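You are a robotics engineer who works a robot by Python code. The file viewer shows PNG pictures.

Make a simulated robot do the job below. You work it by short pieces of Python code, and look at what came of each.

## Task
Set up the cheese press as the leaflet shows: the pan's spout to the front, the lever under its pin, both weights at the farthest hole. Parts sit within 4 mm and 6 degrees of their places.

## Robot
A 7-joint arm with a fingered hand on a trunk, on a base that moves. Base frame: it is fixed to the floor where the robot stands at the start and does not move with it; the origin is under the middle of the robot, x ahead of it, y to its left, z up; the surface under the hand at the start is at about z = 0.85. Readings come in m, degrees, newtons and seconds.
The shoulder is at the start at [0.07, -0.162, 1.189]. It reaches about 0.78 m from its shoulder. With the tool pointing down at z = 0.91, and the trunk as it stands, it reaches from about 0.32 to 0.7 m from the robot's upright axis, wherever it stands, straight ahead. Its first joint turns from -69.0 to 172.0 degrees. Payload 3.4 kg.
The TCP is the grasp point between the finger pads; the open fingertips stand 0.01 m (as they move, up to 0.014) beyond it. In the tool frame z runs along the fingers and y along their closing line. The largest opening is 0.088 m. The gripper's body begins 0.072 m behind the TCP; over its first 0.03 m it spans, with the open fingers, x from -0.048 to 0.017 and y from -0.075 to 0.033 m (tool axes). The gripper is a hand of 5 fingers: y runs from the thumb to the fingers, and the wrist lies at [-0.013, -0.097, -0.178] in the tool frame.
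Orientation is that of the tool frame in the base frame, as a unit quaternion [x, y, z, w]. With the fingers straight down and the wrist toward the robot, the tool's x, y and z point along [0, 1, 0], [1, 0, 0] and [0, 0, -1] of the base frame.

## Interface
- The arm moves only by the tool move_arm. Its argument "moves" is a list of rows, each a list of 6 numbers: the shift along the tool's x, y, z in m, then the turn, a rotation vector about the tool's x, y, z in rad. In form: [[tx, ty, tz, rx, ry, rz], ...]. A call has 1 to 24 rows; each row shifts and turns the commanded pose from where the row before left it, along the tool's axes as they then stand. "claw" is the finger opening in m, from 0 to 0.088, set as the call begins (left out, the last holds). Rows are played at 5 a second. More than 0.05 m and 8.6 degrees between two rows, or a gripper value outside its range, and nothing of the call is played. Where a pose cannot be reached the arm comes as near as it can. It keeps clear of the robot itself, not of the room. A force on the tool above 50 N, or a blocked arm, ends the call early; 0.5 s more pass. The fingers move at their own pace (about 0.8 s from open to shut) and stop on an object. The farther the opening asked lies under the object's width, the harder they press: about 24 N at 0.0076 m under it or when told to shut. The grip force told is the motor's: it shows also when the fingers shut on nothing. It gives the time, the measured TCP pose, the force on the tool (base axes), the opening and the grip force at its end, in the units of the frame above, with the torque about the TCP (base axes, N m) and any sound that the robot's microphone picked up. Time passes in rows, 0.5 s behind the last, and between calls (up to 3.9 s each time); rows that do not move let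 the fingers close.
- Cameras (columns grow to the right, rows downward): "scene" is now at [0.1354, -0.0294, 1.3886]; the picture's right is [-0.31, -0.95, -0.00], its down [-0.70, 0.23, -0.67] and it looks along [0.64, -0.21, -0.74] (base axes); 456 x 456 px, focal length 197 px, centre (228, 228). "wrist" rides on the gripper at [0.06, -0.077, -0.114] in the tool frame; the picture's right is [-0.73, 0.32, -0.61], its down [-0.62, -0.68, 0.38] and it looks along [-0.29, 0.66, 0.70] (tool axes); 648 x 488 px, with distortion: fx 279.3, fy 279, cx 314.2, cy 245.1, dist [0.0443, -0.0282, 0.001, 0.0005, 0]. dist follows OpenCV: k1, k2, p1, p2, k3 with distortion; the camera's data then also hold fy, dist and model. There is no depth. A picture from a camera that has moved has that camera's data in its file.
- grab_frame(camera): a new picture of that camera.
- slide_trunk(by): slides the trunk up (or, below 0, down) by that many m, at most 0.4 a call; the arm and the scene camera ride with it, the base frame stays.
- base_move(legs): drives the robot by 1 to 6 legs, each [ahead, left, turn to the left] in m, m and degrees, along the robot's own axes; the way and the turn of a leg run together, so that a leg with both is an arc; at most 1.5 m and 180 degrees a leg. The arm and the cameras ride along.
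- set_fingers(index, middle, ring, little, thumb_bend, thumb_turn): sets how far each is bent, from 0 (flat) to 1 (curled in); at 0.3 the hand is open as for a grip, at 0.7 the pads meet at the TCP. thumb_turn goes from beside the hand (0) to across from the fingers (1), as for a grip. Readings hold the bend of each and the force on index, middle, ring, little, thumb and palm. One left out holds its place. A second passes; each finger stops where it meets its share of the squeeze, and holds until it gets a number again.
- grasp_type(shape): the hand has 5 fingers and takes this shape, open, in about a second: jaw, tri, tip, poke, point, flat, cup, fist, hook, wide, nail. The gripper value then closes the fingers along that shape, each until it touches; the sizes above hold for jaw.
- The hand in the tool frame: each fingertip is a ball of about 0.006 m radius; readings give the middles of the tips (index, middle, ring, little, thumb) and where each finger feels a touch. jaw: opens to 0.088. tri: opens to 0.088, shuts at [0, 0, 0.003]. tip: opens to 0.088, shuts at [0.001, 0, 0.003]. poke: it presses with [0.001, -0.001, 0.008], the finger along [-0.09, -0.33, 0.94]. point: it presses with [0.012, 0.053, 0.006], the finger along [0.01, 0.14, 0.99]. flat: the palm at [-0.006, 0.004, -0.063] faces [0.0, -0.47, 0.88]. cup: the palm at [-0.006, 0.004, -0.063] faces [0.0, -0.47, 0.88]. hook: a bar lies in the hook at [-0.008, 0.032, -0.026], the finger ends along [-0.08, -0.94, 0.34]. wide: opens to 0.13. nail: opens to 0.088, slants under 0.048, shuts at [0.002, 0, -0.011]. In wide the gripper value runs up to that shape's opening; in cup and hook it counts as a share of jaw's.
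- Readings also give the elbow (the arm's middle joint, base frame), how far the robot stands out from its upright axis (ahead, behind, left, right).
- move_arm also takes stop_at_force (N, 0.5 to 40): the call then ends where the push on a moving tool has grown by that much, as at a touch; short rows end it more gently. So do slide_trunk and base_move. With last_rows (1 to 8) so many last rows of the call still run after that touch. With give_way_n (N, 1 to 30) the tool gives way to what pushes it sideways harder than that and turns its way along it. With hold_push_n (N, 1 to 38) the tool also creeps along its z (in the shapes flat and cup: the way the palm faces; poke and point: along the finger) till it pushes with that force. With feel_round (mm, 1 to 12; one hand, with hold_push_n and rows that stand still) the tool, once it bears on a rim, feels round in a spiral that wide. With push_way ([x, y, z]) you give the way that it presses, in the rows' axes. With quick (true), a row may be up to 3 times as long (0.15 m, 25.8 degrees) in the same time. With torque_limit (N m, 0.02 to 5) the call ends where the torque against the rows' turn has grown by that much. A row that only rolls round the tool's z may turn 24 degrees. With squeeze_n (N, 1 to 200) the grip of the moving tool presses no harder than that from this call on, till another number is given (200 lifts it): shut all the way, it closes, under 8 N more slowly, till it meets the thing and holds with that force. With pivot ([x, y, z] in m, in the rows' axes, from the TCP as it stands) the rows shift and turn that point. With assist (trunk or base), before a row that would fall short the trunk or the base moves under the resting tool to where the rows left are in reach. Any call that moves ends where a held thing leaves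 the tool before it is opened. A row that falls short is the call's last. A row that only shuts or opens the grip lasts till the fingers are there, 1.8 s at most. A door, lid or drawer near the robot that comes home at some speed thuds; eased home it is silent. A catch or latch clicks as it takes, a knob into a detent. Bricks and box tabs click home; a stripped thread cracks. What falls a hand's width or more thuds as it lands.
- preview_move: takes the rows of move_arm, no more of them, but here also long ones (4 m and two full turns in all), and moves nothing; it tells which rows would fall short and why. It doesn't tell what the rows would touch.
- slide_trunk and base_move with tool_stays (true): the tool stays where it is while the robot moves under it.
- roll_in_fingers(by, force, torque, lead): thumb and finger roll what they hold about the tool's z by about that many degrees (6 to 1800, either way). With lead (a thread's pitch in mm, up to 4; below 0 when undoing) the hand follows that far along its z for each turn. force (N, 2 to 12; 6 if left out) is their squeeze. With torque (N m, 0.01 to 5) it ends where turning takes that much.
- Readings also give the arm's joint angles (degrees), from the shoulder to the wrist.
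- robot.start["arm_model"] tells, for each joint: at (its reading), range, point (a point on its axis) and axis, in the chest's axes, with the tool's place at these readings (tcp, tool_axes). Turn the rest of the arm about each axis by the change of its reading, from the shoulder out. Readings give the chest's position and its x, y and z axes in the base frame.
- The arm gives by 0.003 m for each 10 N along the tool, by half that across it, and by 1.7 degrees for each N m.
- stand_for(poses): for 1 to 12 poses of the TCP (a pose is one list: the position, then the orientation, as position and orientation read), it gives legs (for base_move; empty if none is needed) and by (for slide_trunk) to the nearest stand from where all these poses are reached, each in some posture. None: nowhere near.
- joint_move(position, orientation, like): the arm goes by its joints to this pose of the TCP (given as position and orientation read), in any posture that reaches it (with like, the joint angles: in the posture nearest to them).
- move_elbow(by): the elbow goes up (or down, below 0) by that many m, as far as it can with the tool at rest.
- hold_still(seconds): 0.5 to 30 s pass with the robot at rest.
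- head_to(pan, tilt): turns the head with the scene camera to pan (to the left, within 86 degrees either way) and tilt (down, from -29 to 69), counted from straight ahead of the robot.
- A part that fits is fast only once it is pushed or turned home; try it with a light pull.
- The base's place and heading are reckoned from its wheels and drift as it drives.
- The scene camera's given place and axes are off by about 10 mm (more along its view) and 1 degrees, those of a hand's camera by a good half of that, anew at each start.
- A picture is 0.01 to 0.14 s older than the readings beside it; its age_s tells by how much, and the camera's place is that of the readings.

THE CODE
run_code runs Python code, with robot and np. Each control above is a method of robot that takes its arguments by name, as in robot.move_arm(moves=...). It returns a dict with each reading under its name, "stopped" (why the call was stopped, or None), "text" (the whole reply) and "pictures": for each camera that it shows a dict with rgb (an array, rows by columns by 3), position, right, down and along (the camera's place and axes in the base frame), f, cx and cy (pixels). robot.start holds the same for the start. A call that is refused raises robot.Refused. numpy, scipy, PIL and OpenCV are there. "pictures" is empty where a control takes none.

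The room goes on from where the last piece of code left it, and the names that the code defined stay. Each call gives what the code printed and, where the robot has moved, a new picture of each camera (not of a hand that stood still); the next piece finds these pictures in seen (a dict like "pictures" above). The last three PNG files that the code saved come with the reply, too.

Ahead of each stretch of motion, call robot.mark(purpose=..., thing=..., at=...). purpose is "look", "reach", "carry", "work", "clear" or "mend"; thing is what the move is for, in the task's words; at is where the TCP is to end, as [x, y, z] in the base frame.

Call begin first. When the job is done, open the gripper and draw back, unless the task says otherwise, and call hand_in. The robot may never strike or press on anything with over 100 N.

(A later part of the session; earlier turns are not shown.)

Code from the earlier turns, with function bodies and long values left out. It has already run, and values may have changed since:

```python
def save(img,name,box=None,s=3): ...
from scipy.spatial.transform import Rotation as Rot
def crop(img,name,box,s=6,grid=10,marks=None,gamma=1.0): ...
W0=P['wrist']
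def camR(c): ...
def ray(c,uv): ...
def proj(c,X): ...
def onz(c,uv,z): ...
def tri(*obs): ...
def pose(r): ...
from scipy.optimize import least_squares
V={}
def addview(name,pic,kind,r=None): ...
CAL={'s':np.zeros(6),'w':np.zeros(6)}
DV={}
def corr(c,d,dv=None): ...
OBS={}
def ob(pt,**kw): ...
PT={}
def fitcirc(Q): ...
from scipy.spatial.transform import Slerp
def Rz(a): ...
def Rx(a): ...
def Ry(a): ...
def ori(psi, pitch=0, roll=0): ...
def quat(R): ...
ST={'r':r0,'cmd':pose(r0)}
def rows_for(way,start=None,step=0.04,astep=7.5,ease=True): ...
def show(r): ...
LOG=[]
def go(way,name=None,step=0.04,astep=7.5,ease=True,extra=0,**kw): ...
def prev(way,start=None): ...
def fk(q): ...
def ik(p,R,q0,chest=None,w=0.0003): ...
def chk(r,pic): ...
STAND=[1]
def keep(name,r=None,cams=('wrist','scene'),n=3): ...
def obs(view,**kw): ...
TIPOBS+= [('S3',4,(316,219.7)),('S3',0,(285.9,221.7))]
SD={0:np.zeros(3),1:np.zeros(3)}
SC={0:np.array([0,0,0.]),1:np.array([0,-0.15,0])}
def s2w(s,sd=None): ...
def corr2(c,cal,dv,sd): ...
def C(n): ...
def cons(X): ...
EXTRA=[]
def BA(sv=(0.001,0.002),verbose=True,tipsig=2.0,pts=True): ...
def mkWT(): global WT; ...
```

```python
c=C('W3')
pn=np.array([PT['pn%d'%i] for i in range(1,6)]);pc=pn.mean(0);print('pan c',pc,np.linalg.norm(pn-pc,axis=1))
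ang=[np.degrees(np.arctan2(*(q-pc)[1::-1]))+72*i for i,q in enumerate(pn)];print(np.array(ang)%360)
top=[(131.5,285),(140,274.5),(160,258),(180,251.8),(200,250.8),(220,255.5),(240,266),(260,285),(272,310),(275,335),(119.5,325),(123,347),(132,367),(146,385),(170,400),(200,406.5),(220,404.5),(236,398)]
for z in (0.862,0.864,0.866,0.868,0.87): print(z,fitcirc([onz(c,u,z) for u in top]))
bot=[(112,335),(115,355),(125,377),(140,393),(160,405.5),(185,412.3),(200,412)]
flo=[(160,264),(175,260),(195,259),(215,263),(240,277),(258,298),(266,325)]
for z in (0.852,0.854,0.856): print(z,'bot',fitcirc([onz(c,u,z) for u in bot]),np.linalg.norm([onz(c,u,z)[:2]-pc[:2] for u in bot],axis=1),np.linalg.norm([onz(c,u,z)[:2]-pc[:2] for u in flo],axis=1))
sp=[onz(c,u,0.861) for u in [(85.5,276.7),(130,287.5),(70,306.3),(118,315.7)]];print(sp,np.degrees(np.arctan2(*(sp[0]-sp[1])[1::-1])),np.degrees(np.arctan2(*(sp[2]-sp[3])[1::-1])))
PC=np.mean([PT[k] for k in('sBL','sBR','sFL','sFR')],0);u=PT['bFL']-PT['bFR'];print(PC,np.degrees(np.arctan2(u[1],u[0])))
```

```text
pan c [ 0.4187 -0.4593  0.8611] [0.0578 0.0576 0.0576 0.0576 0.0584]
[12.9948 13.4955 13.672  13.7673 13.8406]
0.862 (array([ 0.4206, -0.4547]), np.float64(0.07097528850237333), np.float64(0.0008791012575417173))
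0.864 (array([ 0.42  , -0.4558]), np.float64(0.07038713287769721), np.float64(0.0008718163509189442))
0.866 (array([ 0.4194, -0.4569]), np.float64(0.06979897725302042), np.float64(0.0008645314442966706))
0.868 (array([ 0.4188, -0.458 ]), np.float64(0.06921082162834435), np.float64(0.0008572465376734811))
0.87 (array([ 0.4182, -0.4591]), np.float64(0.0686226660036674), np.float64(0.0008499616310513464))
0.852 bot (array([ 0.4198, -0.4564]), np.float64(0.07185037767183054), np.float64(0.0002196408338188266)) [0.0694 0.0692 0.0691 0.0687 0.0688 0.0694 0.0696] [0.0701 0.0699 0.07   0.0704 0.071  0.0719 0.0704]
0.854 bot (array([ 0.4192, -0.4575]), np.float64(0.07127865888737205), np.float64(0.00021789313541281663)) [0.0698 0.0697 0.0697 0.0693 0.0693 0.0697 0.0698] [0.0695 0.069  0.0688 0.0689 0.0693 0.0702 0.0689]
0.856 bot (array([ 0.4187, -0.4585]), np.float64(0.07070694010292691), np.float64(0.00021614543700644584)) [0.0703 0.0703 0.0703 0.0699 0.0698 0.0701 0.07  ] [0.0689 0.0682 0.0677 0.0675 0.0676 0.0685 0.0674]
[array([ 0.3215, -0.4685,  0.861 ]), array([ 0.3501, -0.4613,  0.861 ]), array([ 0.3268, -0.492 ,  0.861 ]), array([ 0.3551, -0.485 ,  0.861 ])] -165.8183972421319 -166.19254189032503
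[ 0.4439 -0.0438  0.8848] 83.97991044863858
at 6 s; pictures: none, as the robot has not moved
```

```python
def shape(s):
    r=robot.grasp_type(shape=s);ST['r']=r;show(r);print(r['fingertips']);return r
panc=np.array([0.4187,-0.4590,0.852]);a=263.7
gp=panc+0.069*np.array([np.cos(np.radians(a)),np.sin(np.radians(a)),0]);print(gp)
robot.mark(purpose='reach',thing='pan',at=[gp[0],gp[1],0.866])
shape('tri')
Rg=ori(83.7,10)
r=go([([gp[0],gp[1],0.895],Rg)],'4',claw=0.018,step=0.03);print(r['fingertips'],r['bend']);chk(r,V['W4'])
```

```text
[ 0.4111 -0.5276  0.852 ]
t 7.0 p [ 0.4187 -0.499   1.    ] err mm [-1.3  1.   0. ] deg [ 0.1 -0.2 -0.3] F [0.1, -0.1, 0.2] T [-0.02, 0.01, 0.02] w 0.0861 g 0.0 ff [0.0, 0.0, 0.0, 0.0, 0.0, 0.0] stopped None
   q [107.4, 78.3, -118.7, 83.4, 143.0, -74.4, -90.9] elbow [0.1545, -0.6107, 1.2058] chest [0.0007, -0.1547, 1.1929]
[[0.0069, 0.0489, 0.0015], [-0.0066, 0.0501, 0.0034], [-0.0223, -0.0062, -0.0418], [-0.0313, -0.0081, -0.0477], [-0.0003, -0.0498, 0.0011]]
t 8.6 p [ 0.4117 -0.5247  0.8929] err mm [ 0.6  2.9 -2.1] deg [0.5 0.  0.2] F [-0.2, 0.0, -0.3] T [0.01, 0.0, 0.02] w 0.019 g 0.2 ff [0.1, 0.0, 0.0, 0.0, 0.0, 0.0] stopped None
   q [87.5, 73.0, -118.6, 70.4, 152.1, -69.9, -111.8] elbow [0.1843, -0.6014, 1.1748] chest [0.0007, -0.1547, 1.1929]
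   > joints allow a turn about the tool's z of: [60.0, -20.0]
[[0.007, 0.014, 0.0031], [-0.0061, 0.0132, 0.0032], [-0.0216, -0.0067, -0.0471], [-0.0315, -0.0074, -0.0519], [-0.0003, -0.0156, 0.0021]] [0.62, 0.63, 0.95, 0.96, 0.61, 1.0]
read [ 0.4117 -0.5247  0.8929] fk [ 0.4119 -0.5234  0.8932] cam in tool [ 0.0593 -0.0775 -0.1134] [-39.35  45.58 136.17] [0.053, 0.994, 0.091, 0.004] [[1.0, 0.0, -0.0003], [0.0, 1.0, 0.0025], [0.0003, -0.0025, 1.0]]
at 9 s; pictures: scene, wrist
```

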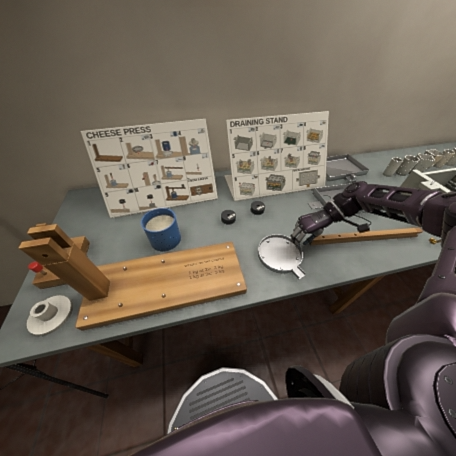

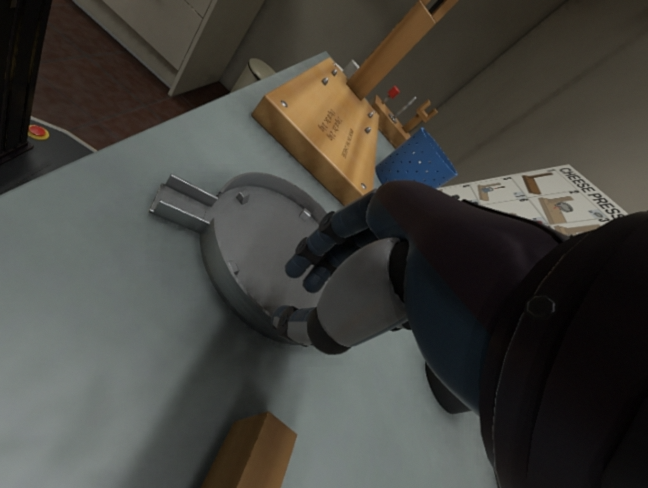

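```python
def circ(c,r,n=48,z=None):
    t=np.linspace(0,2*np.pi,n,endpoint=False);c=np.array(c,float)
    return np.c_[c[0]+r*np.cos(t),c[1]+r*np.sin(t),np.full(n,c[2] if z is None else z)]
def lm(view,names=None):
    c=C(view);o=[]
    for k,X in PT.items():
        if (X-c['position'])@c['along']>0.03 and (names is None or k in names): o.append(proj(c,X))
    return np.array(o)
def WC(): return corr(WT,CAL['w'])
m=np.r_[proj(C('W4'),circ(panc,0.069,z=0.869)),lm('W4'),proj(WC(),V['W4']['tips'])]
crop(V['W4']['rgb'],'a.png',(140,160,380,360),s=6,marks=m,gamma=0.6)
crop(V['W4']['rgb'],'b.png',(240,0,470,210),s=6,marks=m,gamma=0.7)
```

```text
at 9 s; pictures: a.png, b.png
```

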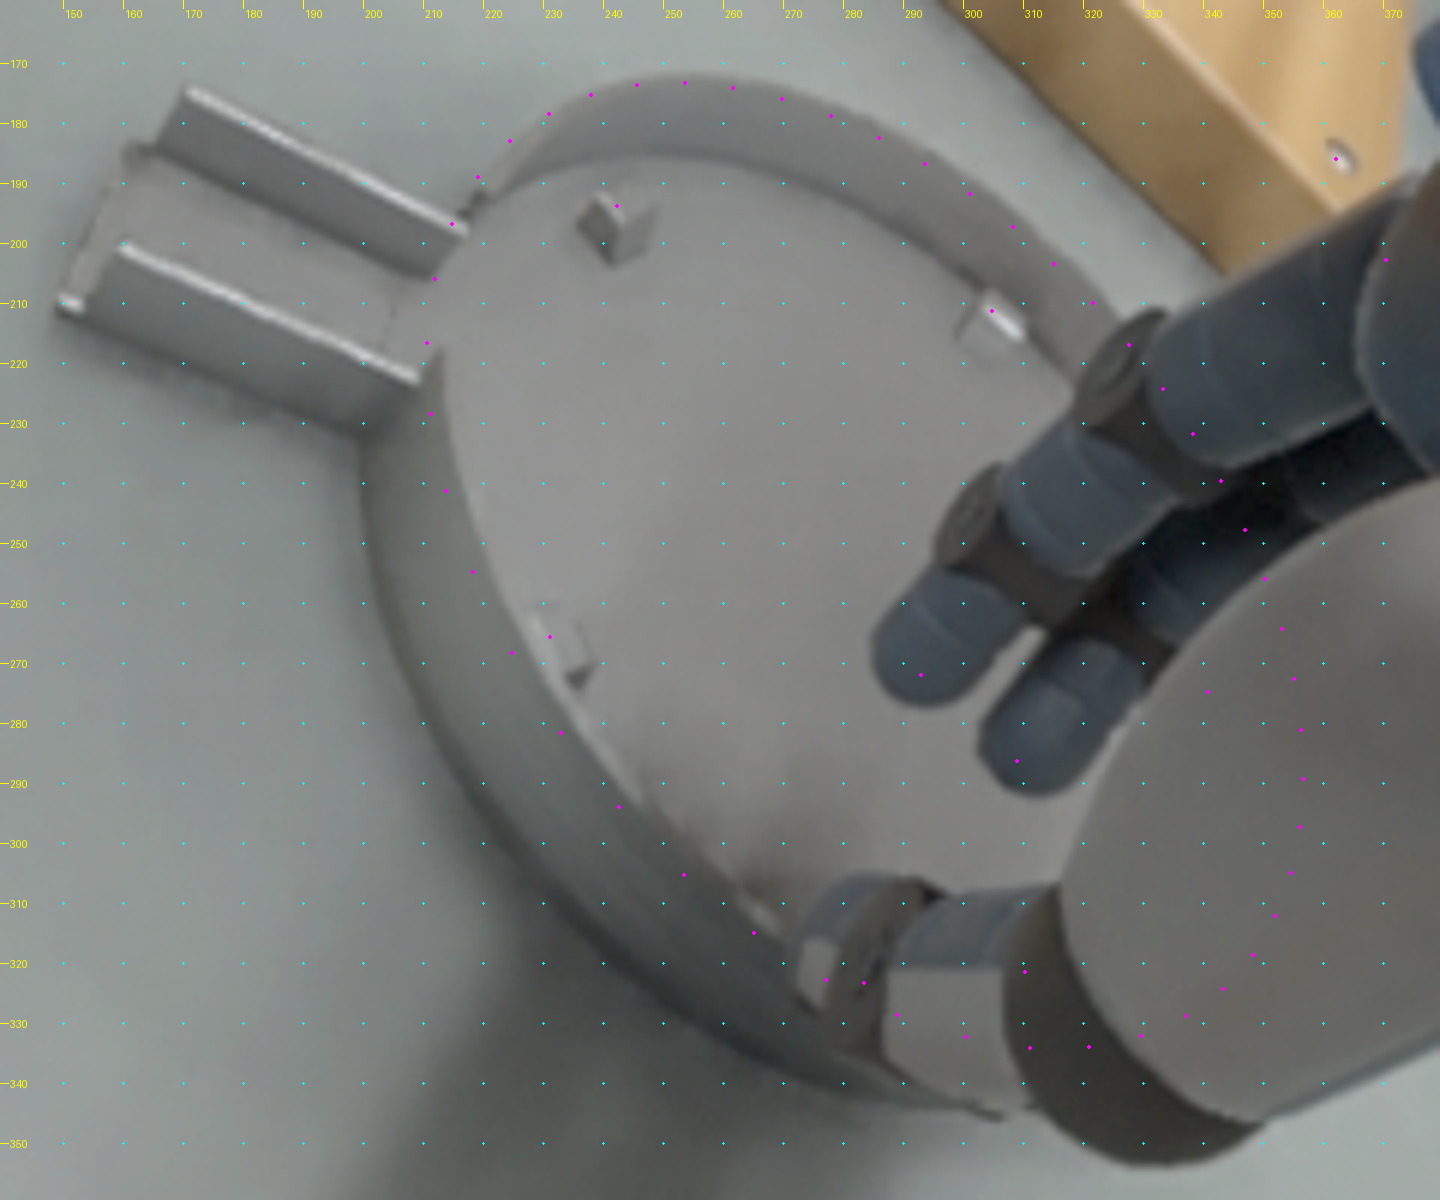

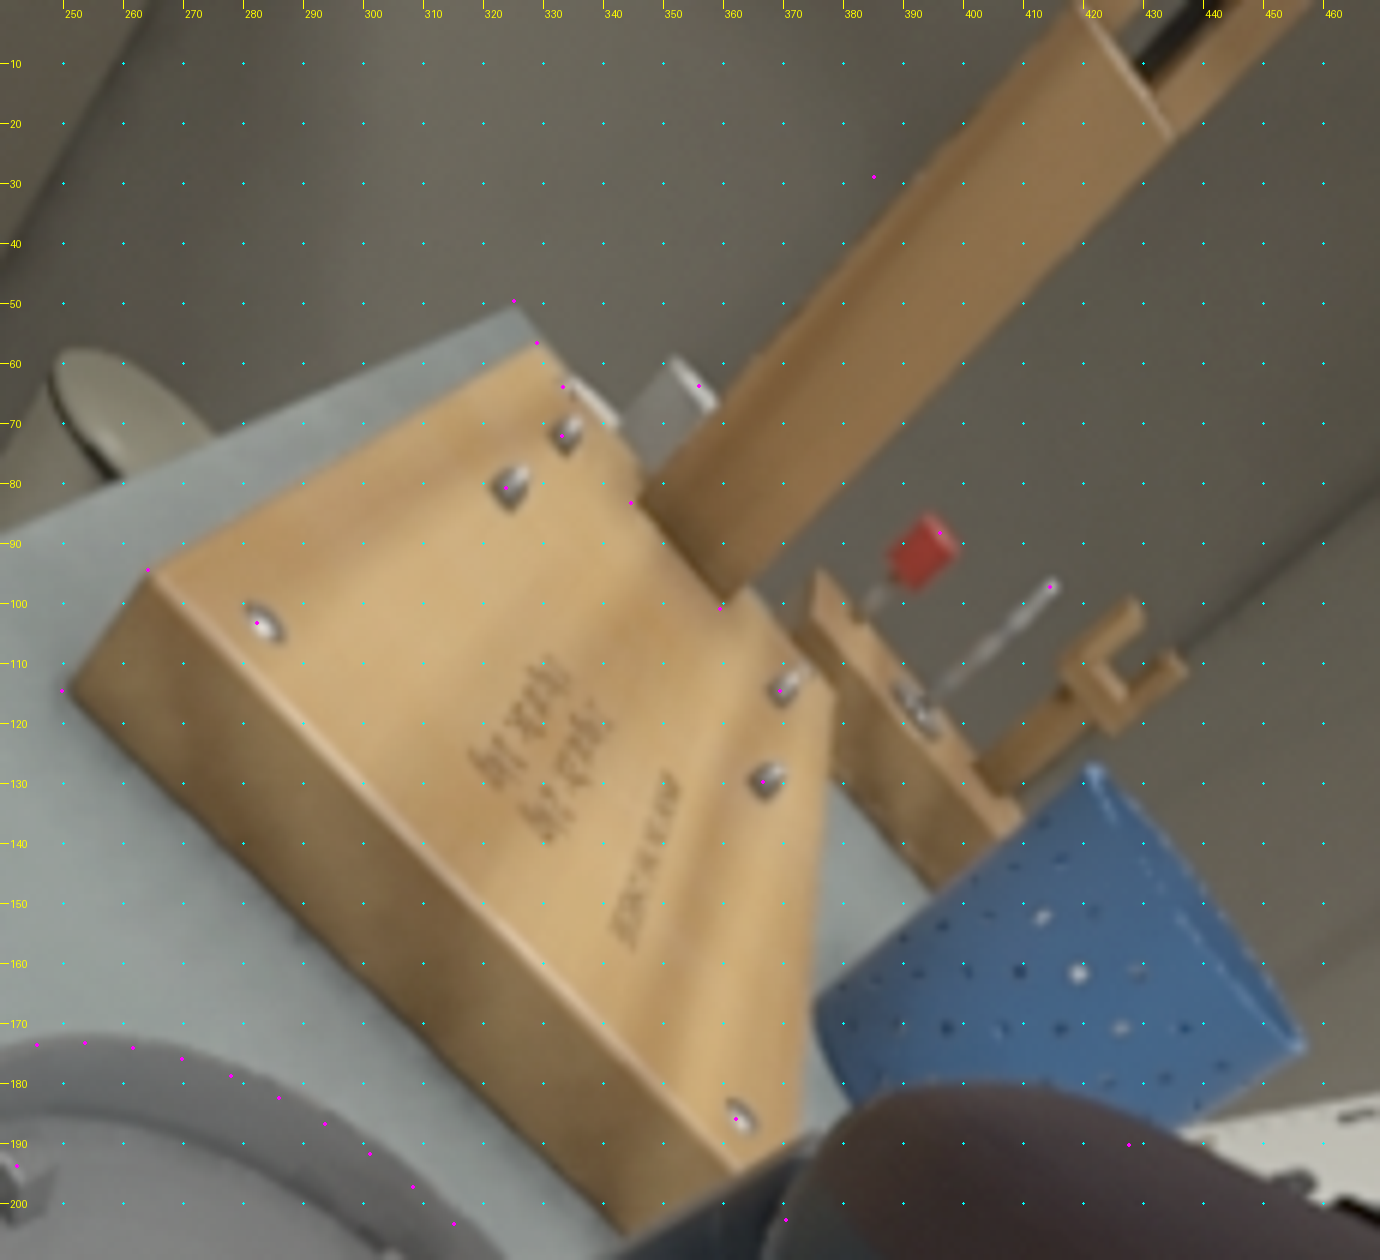

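```python
obs('W4',bFR=(264.3,94.2),bFRb=(250,114.5),bFL=(329.3,56.8),scrFR=(283.5,103.3),scrBR=(363,185.7),sFR=(324.5,80.7),sFL=(333.8,72),sBL=(370,114.3),sBR=(367.3,129.7),postbotFR=(345.3,83.3),postbotBR=(360.2,100.7),pegtop=(414.7,97),pintop=(396.7,88),tableFL=(325.3,50),pn5=(306,212),pn4=(243,194),folltop=(356,63.5))
TIPOBS+=[('W4',0,(294.3,267.7)),('W4',1,(312.3,282.7))]
mkWT();BA(pts=['pn1','pn4','sFR','hole','bFR','bFRb'])
def tcpcam(view,world=False):
    c=C(view) if world else corr(V[view],CAL['w'],DV.get(view));w=WC();R=camR(c)@camR(w).T
    return c['position']-R@w['position'],R
print(tcpcam('W4'),ST['cmd'])
ST['cmd']=(np.array([0.4117,-0.5250,0.8945]),Rg)
r=go([([gp[0],gp[1],0.8645],Rg)],step=0.008,stop_at_force=3)
```

```text
[ 0.0596 -0.077  -0.112 ] [[-0.7261  0.3234 -0.6068]
 [-0.6233 -0.6822  0.3822]
 [-0.2903  0.6557  0.697 ]]
S0 32 rms 0.22 dv [ 0.   0.4 -0.1 -0.7  0.1  0. ] []
S1 31 rms 0.23 dv [ 0.  -0.2  0.1  0.4  0.2 -0.4] []
S3 7 rms 0.1 dv [-0.1 -0.1 -0.1  0.1 -0.1 -0.1] []
W0 20 rms 0.19 dv [ 0.5  0.2  0.5 -2.6  0.2  0.8] []
W1 15 rms 0.23 dv [-0.5 -0.3  1.3 -1.3  0.7 -1. ] []
W3 26 rms 0.23 dv [ 0.1  0.1 -0.1  2.1  1.7  0.5] []
W4 17 rms 0.17 dv [-0.2  0.4 -0.4  0.1  0.7 -0. ] []
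tip S0 0 [-1.2 -0.6]; tip S0 3 [ 0.1 -0.3]; tip S0 4 [-0.2 -0.7]; tip W0 0 [-1.7  0.3]; tip W0 1 [-1.8  1.4]; tip W0 4 [ 2.9 -2.8]; tip S3 4 [0.6 0.5]; tip S3 0 [1.  1.2]; tip W4 0 [-0.8  3.3]; tip W4 1 [-2.9  2.7]; 
{'s': array([-0.0013,  0.0073, -0.0031, -0.0082,  0.021 ,  0.0081]), 'w': array([ 0.0071, -0.0009, -0.0058, -0.004 ,  0.0155, -0.0045])} {0: array([ 0.0004, -0.0012, -0.0007]), 1: array([0., 0., 0.])}
sd [0.0019 0.0015 0.0016 0.0025 0.0035 0.0036 0.0008 0.0009 0.0012 0.0028 0.0026 0.0031]
hole [0.4317 0.0706 1.084 ] [0.0023 0.0015 0.0012]
sFR [ 0.3847 -0.0918  0.8847] [0.0017 0.0012 0.0012]
pn1 [ 0.4751 -0.4465  0.8606] [0.0011 0.001  0.0013]
bFR [ 0.3322 -0.3073  0.8803] [0.0012 0.0011 0.0012]
bFRb [ 0.3321 -0.3071  0.8527] [0.0012 0.0012 0.0013]
pn4 [ 0.3655 -0.4378  0.8606] [0.001  0.0011 0.0013]
(array([ 0.4117, -0.525 ,  0.8938]), array([[-0.9943,  0.1055,  0.0167],
       [ 0.1067,  0.9775,  0.1818],
       [ 0.0029,  0.1826, -0.9832]])) (array([ 0.4111, -0.5276,  0.895 ]), array([[-0.994 ,  0.1081,  0.0191],
       [ 0.1097,  0.9789,  0.1726],
       [ 0.    ,  0.1736, -0.9848]]))
t 10.3 p [ 0.4122 -0.5276  0.8653] err mm [ 1.1 -0.   0.8] deg [0.5 0.  0.2] F [0.7, -0.3, 0.3] T [0.0, -0.01, 0.01] w 0.0197 g 0.1 ff [0.1, 0.1, 0.0, 0.1, 0.1, 0.0] stopped None
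   q [80.6, 70.8, -115.3, 66.3, 153.7, -69.5, -115.6] elbow [0.1922, -0.5976, 1.1557] chest [0.0008, -0.1543, 1.1904]
   > joints allow a turn about the tool's z of: [60.0, -20.0]
at 10 s; pictures: scene, wrist
```

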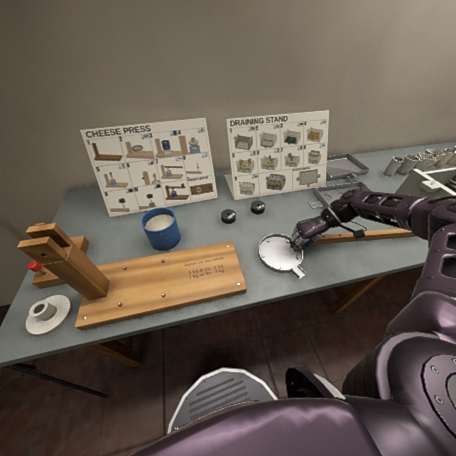

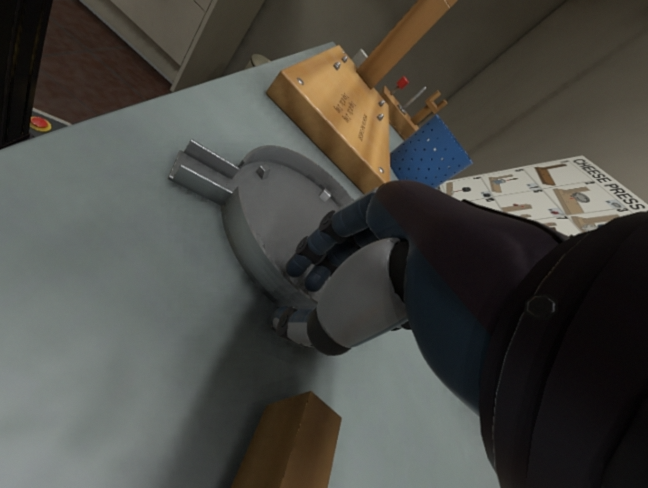

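```python
def grip(w,**kw):
    r=robot.move_arm(moves=[[0]*6],claw=w,**kw);ST['r']=r;LOG.append(r);show(r);print('   tips',r['fingertips'],r['bend']);return r
keep('5')
r=grip(0.0);keep('6')
robot.mark(purpose='carry',thing='pan',at=[0.4137,-0.1058,0.894])
r=go([([gp[0],gp[1],0.915],Rg)],'7',step=0.015)
print(r['fingertips'])
```

```text
t 12.0 p [ 0.412  -0.5274  0.8649] err mm [0.9 0.2 0.4] deg [0.3 0.  0.3] F [-0.9, -0.5, 0.3] T [-0.02, -0.01, 0.01] w 0.0008 g 23.8 ff [10.3, 9.9, 0.1, 0.0, 20.4, 0.0] stopped None
   q [80.6, 70.8, -115.3, 66.4, 153.6, -69.4, -115.5] elbow [0.1922, -0.5976, 1.1557] chest [0.0007, -0.1544, 1.1904]
   > mean force: [0.18, -0.21, 0.25]
   > touch: [[0.0074, 0.0004, 0.0018], [-0.0093, 0.0012, 0.0018], -, -, [-0.0011, -0.0033, 0.0022]]
   > joints allow a turn about the tool's z of: [60.0, -20.0]
   tips [[0.0061, 0.0039, 0.0029], [-0.0077, 0.0035, 0.0038], [-0.0214, -0.0059, -0.0513], [-0.03, -0.0067, -0.056], [-0.0011, -0.0059, 0.0007]] [0.71, 0.71, 0.98, 0.99, 0.68, 1.0]
t 13.4 p [ 0.4085 -0.5288  0.9145] err mm [-2.6 -1.2 -0.5] deg [0.1 0.1 0.2] F [0.0, 0.8, -1.4] T [-0.07, 0.01, 0.0] w 0.0004 g 24.0 ff [14.5, 12.4, 0.0, 0.0, 25.0, 0.0] stopped None
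   q [87.8, 75.7, -112.7, 72.6, 147.2, -72.9, -106.9] elbow [0.1739, -0.6043, 1.1777] chest [0.0007, -0.1544, 1.1904]
   > touch: [[0.0076, 0.003, 0.0005], [-0.0096, 0.0009, 0.0021], -, -, [-0.0002, -0.0019, 0.0024]]
   > joints allow a turn about the tool's z of: [60.0, -10.0]
[[0.0074, 0.0049, 0.0035], [-0.0081, 0.0053, 0.0027], [-0.0205, -0.0053, -0.0549], [-0.0317, -0.0052, -0.0586], [0.0, -0.0053, 0.0011]]
at 13 s; pictures: scene, wrist
```

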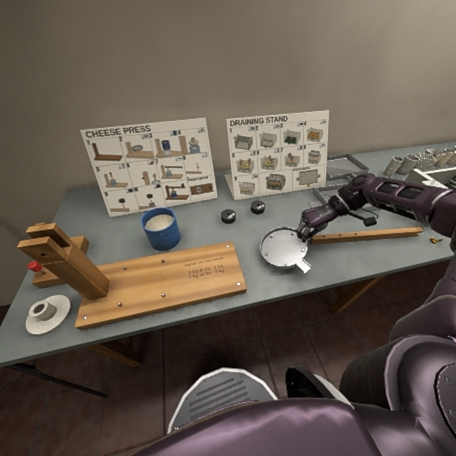

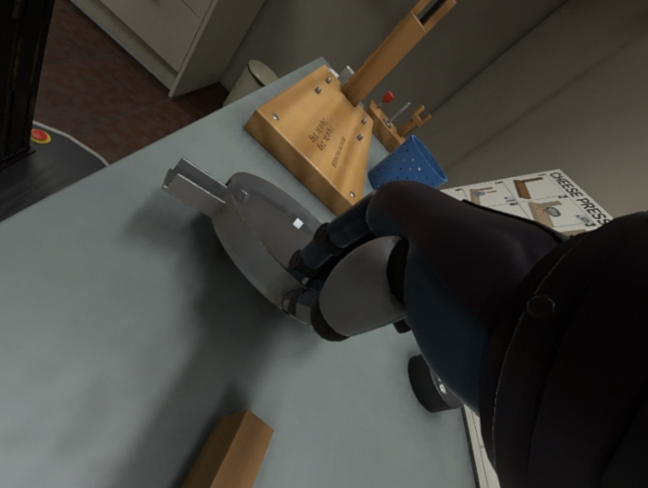

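```python
crop(V['W7']['rgb'],'a.png',(150,145,350,330),s=7,gamma=0.6)
crop(V['S7']['rgb'],'b.png',(250,210,330,285),s=14,gamma=1.0)
for k,(a,b) in dict(spLo=((85.5,276.7),(170.7,174.7)),spLi=((130.5,287.7),(217,197.8)),spRo=((70,306.3),(160,200.7)),spRi=((118.3,315.7),(209,222.7)),spRb=((64,313),(148.7,210.7))).items():
    X,e=tri((C('W3'),a),(C('W4'),b));print(k,X,e)
```

```text
spLo [ 0.3221 -0.4707  0.8642] [array([0.2, 0.1]), array([-0.2, -0.2])]
spLi [ 0.351  -0.4639  0.8648] [array([0.6, 0.3]), array([-0.6, -0.5])]
spRo [ 0.3276 -0.494   0.8647] [array([0.6, 0.2]), array([-0.6, -0.4])]
spRi [ 0.3556 -0.487   0.8644] [array([0.4, 0.2]), array([-0.4, -0.4])]
spRb [ 0.326  -0.4954  0.854 ] [array([-0.1, -0.1]), array([0.1, 0.1])]
at 13 s; pictures: a.png, b.png
```

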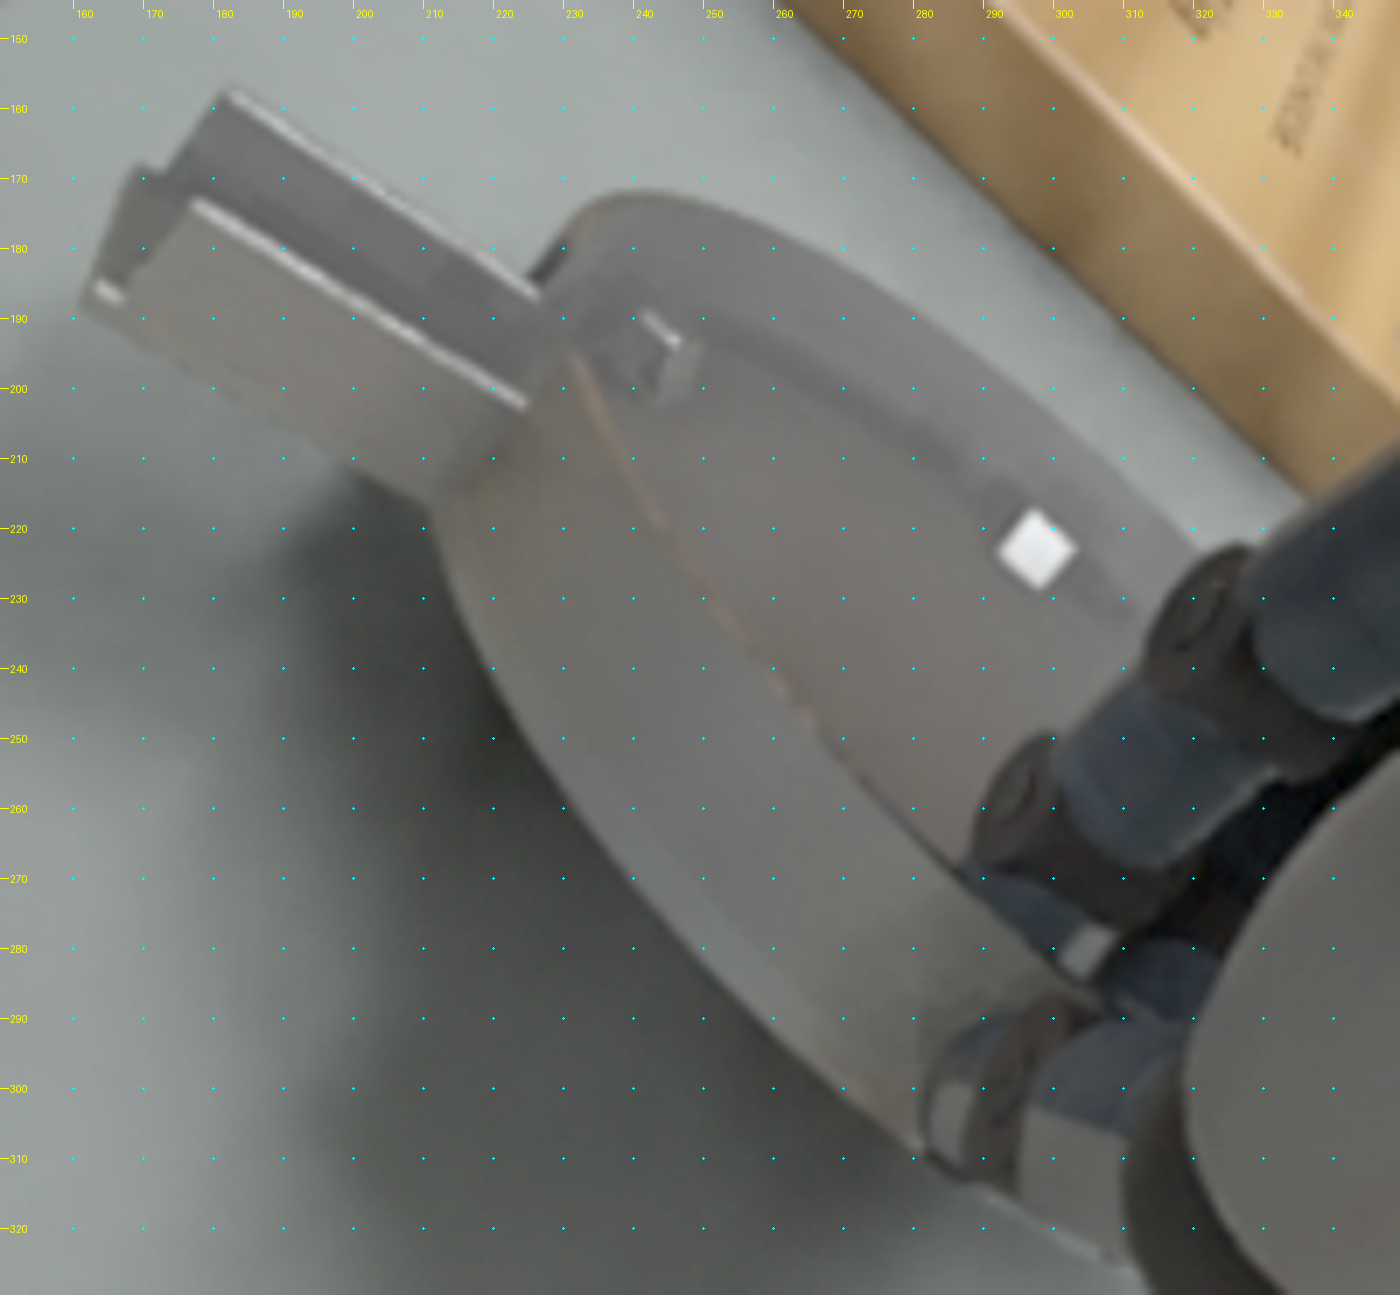

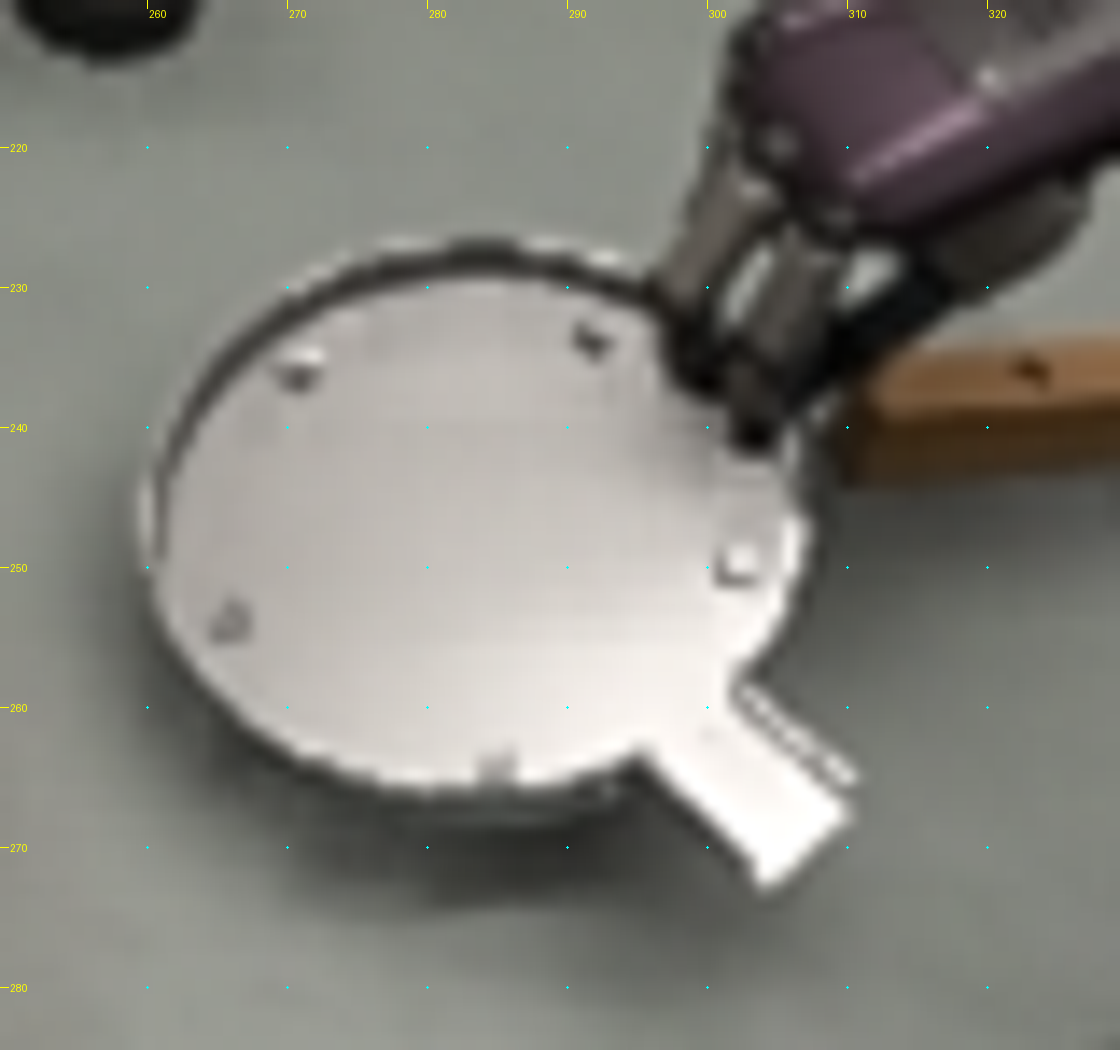

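```python
Rp0=Rz(193.7);p0=np.array([0.4188,-0.4594,0.8525])
PANM={k:Rp0.T@(np.array(X)-p0) for k,X in dict(spLo=[0.3221,-0.4707,0.8644],spLi=[0.351,-0.4639,0.8644],spRo=[0.3276,-0.494,0.8644],spRi=[0.3556,-0.487,0.8644],spRb=[0.326,-0.4954,0.8535],**{k:PT[k] for k in('pn1','pn2','pn3','pn4','pn5')}).items()}
print(PANM)
def curvedist(c,Q,uvs):
    P2=proj(c,Q);A=P2;B=np.roll(P2,-1,0);o=[]
    for u in uvs:
        u=np.array(u,float);d=B-A;t=np.clip(((u-A)*d).sum(1)/(d*d).sum(1),0,1);F=A+t[:,None]*d;i=np.argmin(((F-u)**2).sum(1))
        e=u-F[i];o.append(np.linalg.norm(e)*np.sign(d[i,0]*e[1]-d[i,1]*e[0]))
    return np.array(o)
def fitpose(p0,R0,pts=(),circs=(),prior=(0.05,1.0),extra=None):
    # pts: (cam,modelpoint,uv,sigma); circs: (cam,r,z,uvs,sigma)
    def f(x,raw=False):
        p=p0+x[:3];R=Rot.from_rotvec(x[3:]).as_matrix()@R0
        o=[x[:3]/prior[0],x[3:]/prior[1]]
        for c,m,uv,s in pts:o.append((proj(c,R@m+p)-uv)/s)
        for c,r_,z,uvs,s in circs:o.append(curvedist(c,circ([0,0,z],r_,120)@R.T+p,uvs)/s)
        if extra: o.append(np.atleast_1d(extra(p,R)))
        return np.concatenate(o)
    s=least_squares(f,np.zeros(6),x_scale=[.001]*3+[.01]*3);x=s.x
    print('res',np.round(f(x)[6:],1));print('sd',np.sqrt(np.diag(np.linalg.inv(s.jac.T@s.jac))))
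    return p0+x[:3],Rot.from_rotvec(x[3:]).as_matrix()@R0
cw=C('W7');cs=C('S7')
pts=[(cw,PANM[k],uv,0.6) for k,uv in dict(spLo=(182.3,157.5),spLi=(226.8,186.7),spRo=(177.3,173.3),spRi=(224.5,202.3),spRb=(160.7,188.7),pn4=(245,190.5),pn5=(300.5,219.7)).items()]
pts+=[(cs,PANM[k],uv,0.8) for k,uv in dict(pn1=(271.5,235),pn2=(292.3,233),pn3=(302.6,249.3),pn5=(266,253.3)).items()]
circs=[(cw,0.070,0.018,[(241,171.5),(260,175.3),(280,185.5),(300,201.5),(320,222)],0.6),(cw,0.070,0,[(214,229),(222,246.5),(236,266),(252,284.5),(270,301)],0.6),(cw,0.069,0.018,[(234,200),(243,218.5),(260,242),(280,262.5)],0.8)]
pp,Rp=fitpose(p0+[0,0,0.04],Rp0,pts,circs)
pt,Rt=tcpcam('W7',True)
print(pp,Rp,'tilt',np.degrees(np.arccos(Rp[2,2])),'tcp',pt)
PANH=(Rt.T@(pp-pt),Rt.T@Rp);print(PANH)
print('lowest',(circ([0,0,0],0.07)@Rp.T+pp)[:,2].min())
def toolfor(H,p,R): Rt=R@H[1].T; return p-Rt@H[0],Rt
pT,RT=toolfor(PANH,np.r_[PC[:2],0.8805],Rz(174));print(pT,RT)
```

```text
{'spLo': array([ 0.0966, -0.0119,  0.0119]), 'spLi': array([ 0.0669, -0.0117,  0.0119]), 'spRo': array([0.0968, 0.012 , 0.0119]), 'spRi': array([0.0679, 0.0118, 0.0119]), 'spRb': array([0.0987, 0.013 , 0.001 ]), 'pn1': array([-0.0578,  0.0008,  0.0081]), 'pn2': array([-0.0176,  0.055 ,  0.0081]), 'pn3': array([0.0467, 0.0341, 0.0081]), 'pn4': array([ 0.0467, -0.0336,  0.0081]), 'pn5': array([-0.0181, -0.0554,  0.0081])}
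res [-1.  -1.1 -1.6 -0.8 -1.1  0.8  0.8  1.9  1.3 -1.9  1.1  2.7 -0.5 -0.3  0.4 -0.   1.  -0.6  1.2 -0.2  0.4 -0.4 -1.9  0.3  1.9  0.7 -1.7  2.   2.8  1.5  1.2
  0.2 -1.6 -1.3 -1.9 -3.8]
sd [0.0001 0.0006 0.0005 0.0029 0.0046 0.0047]
[ 0.4166 -0.4699  0.8855] [[-0.9715  0.2349  0.0315]
 [-0.2146 -0.9284  0.3034]
 [ 0.1005  0.288   0.9524]] tilt 17.75774840615832 tcp [ 0.4096 -0.5301  0.9164]
(array([-0.0006,  0.0542,  0.0412]), array([[ 0.9433, -0.3319,  0.0026],
       [-0.2942, -0.8322,  0.47  ],
       [-0.1538, -0.4441, -0.8827]]))
lowest 0.8641879919299704
[ 0.4146 -0.1043  0.8914] [[-0.9034  0.3795  0.1994]
 [ 0.4287  0.7969  0.4256]
 [ 0.0026  0.47   -0.8827]]
at 13 s; pictures: none, as the robot has not moved
```

```python
ST['cmd']=(np.array([0.4100,-0.5285,0.915]),Rg)
sl=Slerp([0,1],Rot.from_matrix(np.array([Rg,RT])))
way=[([0.41,-0.50,0.945],sl(0.15).as_matrix()),([0.411,-0.40,0.955],sl(0.45).as_matrix()),([0.413,-0.2,0.945],sl(0.9).as_matrix()),(pT+[0,-0.01,0.036],RT),(pT+[0,0,0.026],RT)]
prev(way+[(pT,RT)])
```

```text
every row is in reach
fingertips at the last pose, as now bent (base frame): [[0.411, -0.095, 0.892], [0.425, -0.102, 0.892], [0.421, -0.14, 0.938], [0.429, -0.146, 0.942], [0.413, -0.107, 0.889]]
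at 13 s; pictures: scene, wrist
```

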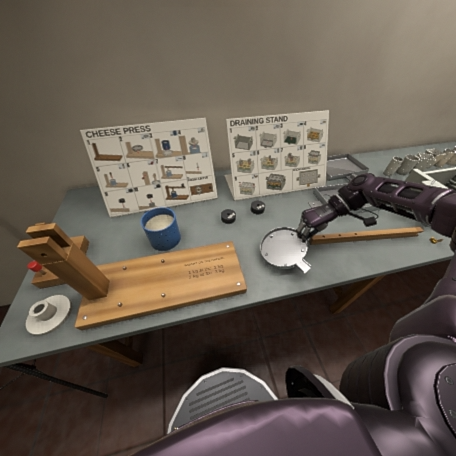

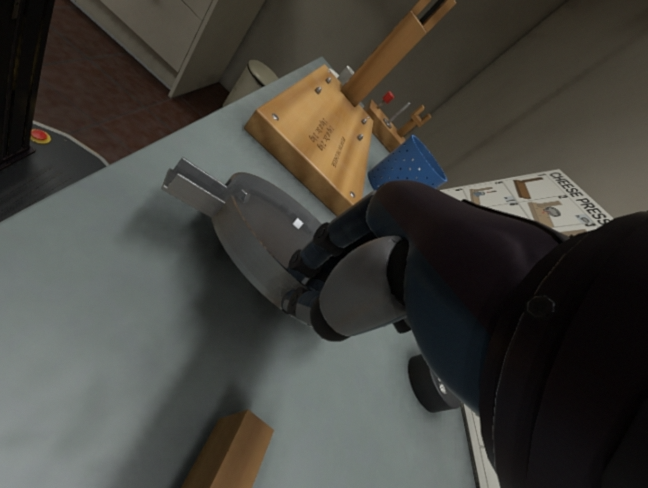

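```python
r=go(way,'8',step=0.028)
print(r['fingertips'])
pt,Rt=tcpcam('W8',True);pp=pt+Rt@PANH[0];Rp=Rt@PANH[1]
m=np.r_[proj(C('W8'),circ([0,0,0.018],0.07)@Rp.T+pp),proj(C('W8'),np.array(list(PANM.values()))@Rp.T+pp),lm('W8')]
crop(V['W8']['rgb'],'a.png',(140,140,360,340),s=7,gamma=0.6,marks=m)
crop(V['S8']['rgb'],'b.png',(90,230,200,320),s=12,marks=lm('S8'))
```

```text
t 17.3 p [ 0.4151 -0.1052  0.9183] err mm [ 0.5 -0.9  0.9] deg [0.3 0.1 0.4] F [0.4, 0.0, -2.4] T [-0.08, 0.08, 0.0] w 0.0004 g 24.0 ff [12.8, 12.5, 0.1, 0.0, 25.1, 0.1] stopped None
   q [92.6, 34.5, -131.9, 121.1, 142.8, 26.0, -60.1] elbow [0.3359, -0.4715, 1.1894] chest [0.0003, -0.1544, 1.1955]
   > touch: [[0.0061, 0.0042, -0.002], [-0.0082, 0.0034, 0.0023], -, -, [-0.0006, -0.0009, 0.0032]]
   > joints allow a turn about the tool's z of: [30.0, -280.0]
[[0.0057, 0.0043, 0.0023], [-0.0081, 0.0053, 0.0027], [-0.0212, -0.0041, -0.0554], [-0.0317, -0.0052, -0.0586], [-0.0009, -0.005, 0.0014]]
at 17 s; pictures: scene, wrist, a.png, b.png
```

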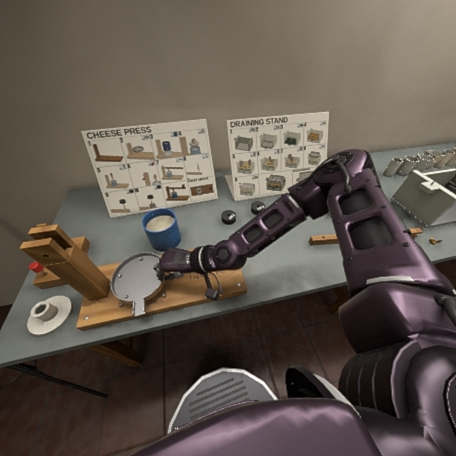

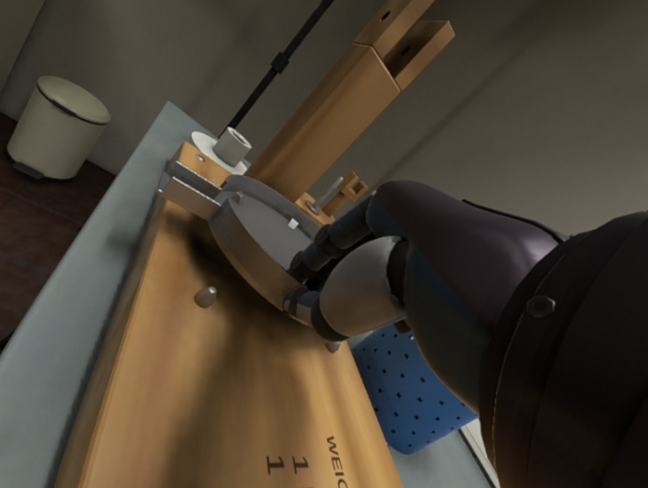

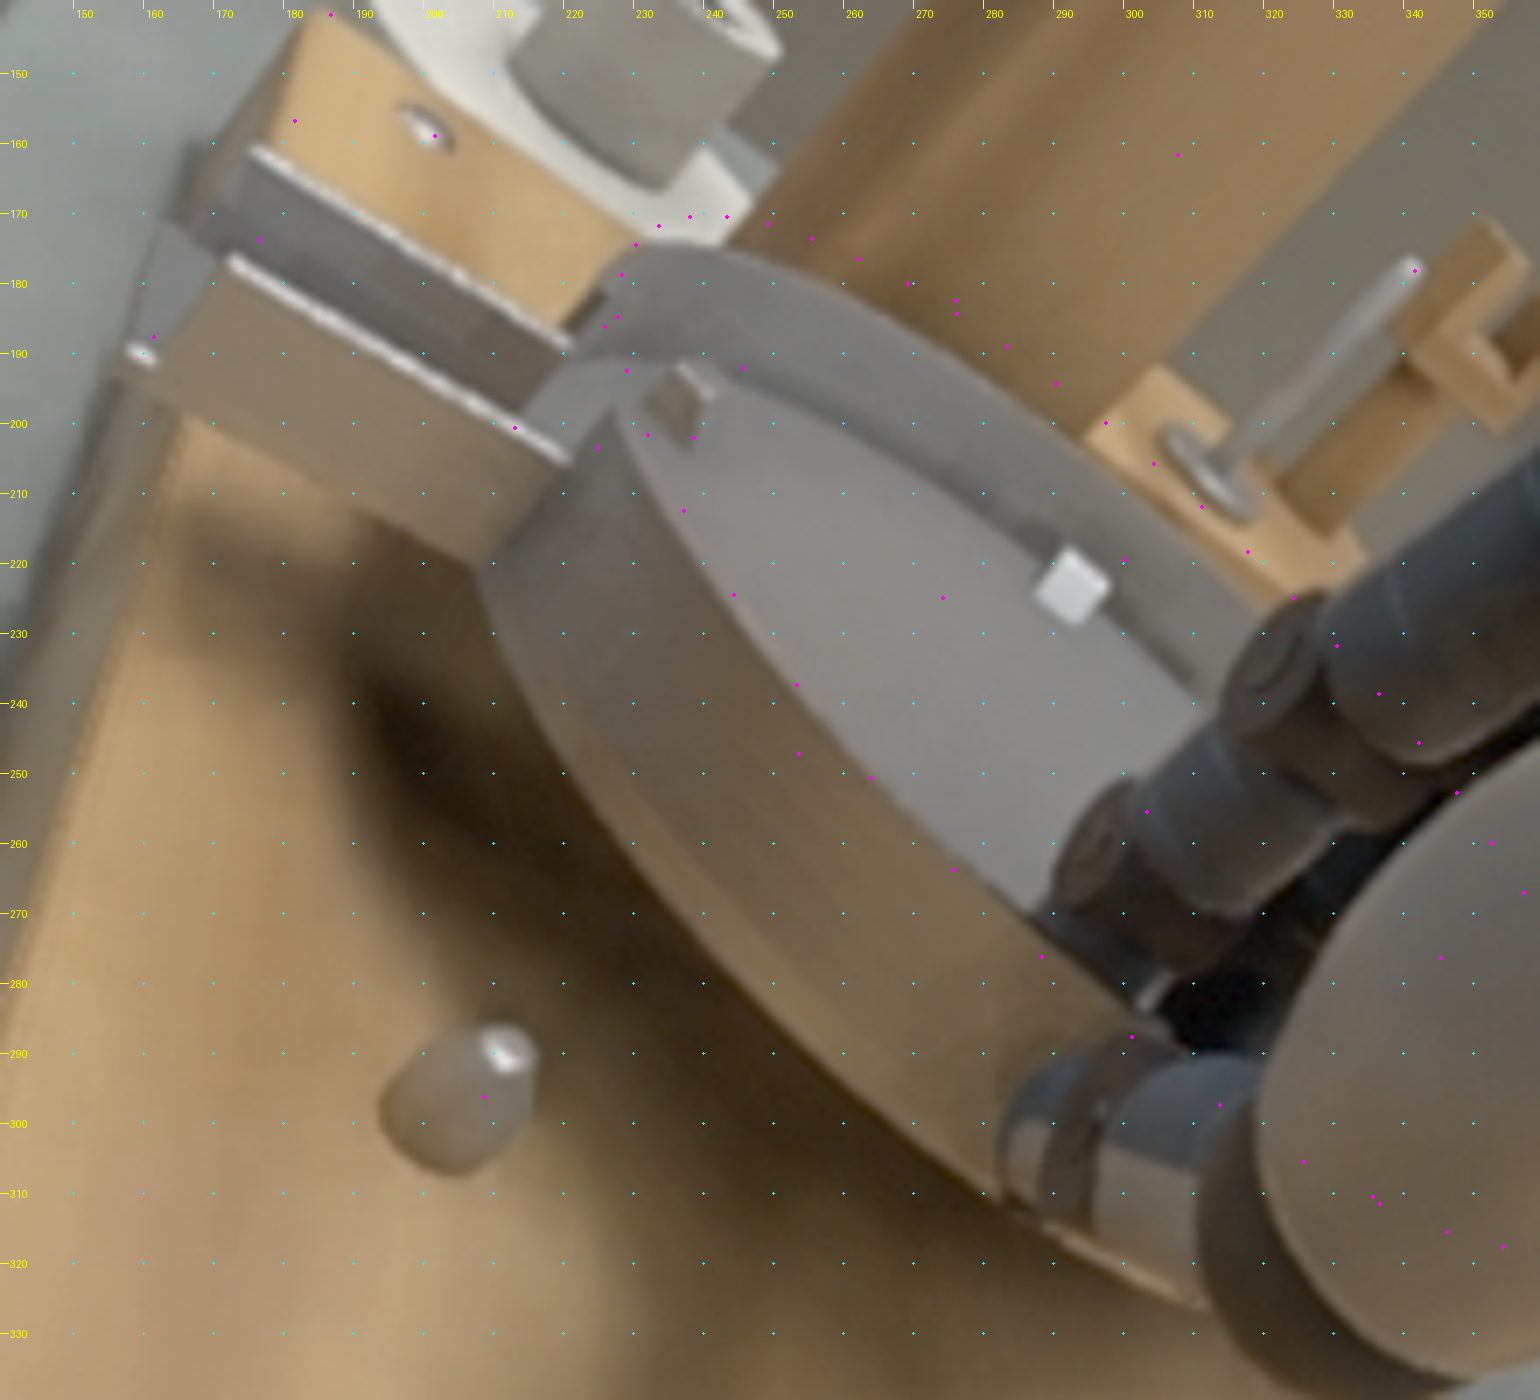

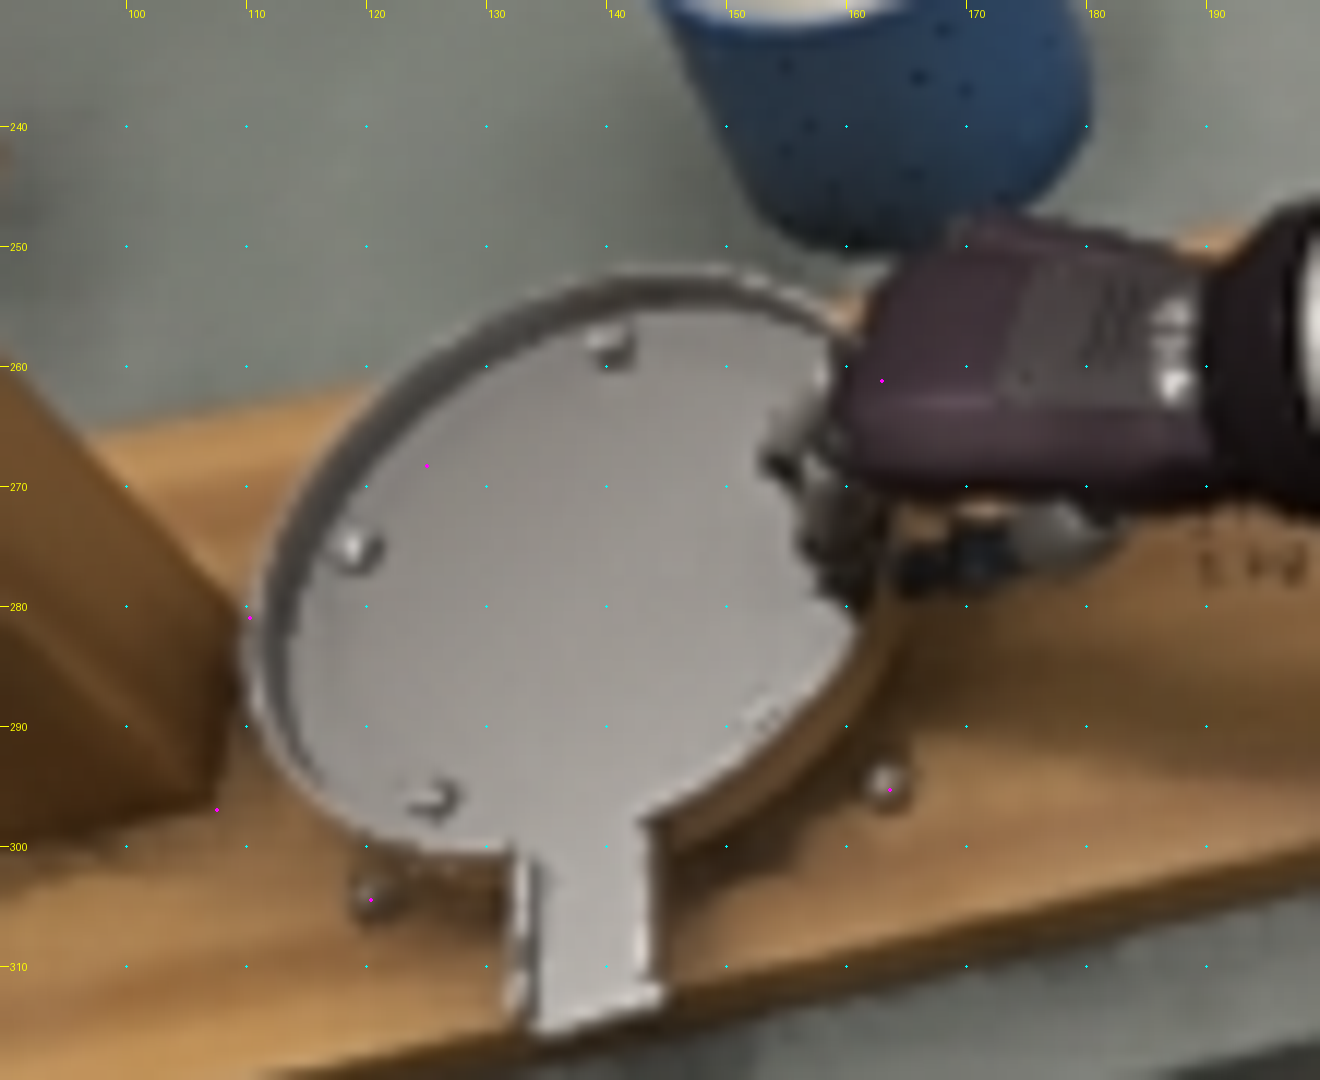

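```python
crop(V['W8']['rgb'],'a.png',(330,0,470,110),s=9,gamma=0.7,marks=lm('W8'))
crop(V['W8']['rgb'],'b.png',(150,90,270,190),s=9,gamma=0.8,marks=lm('W8'))
crop(V['W8']['rgb'],'c.png',(180,270,360,380),s=7,gamma=0.7,marks=lm('W8'))
```

```text
at 17 s; pictures: a.png, b.png, c.png
```

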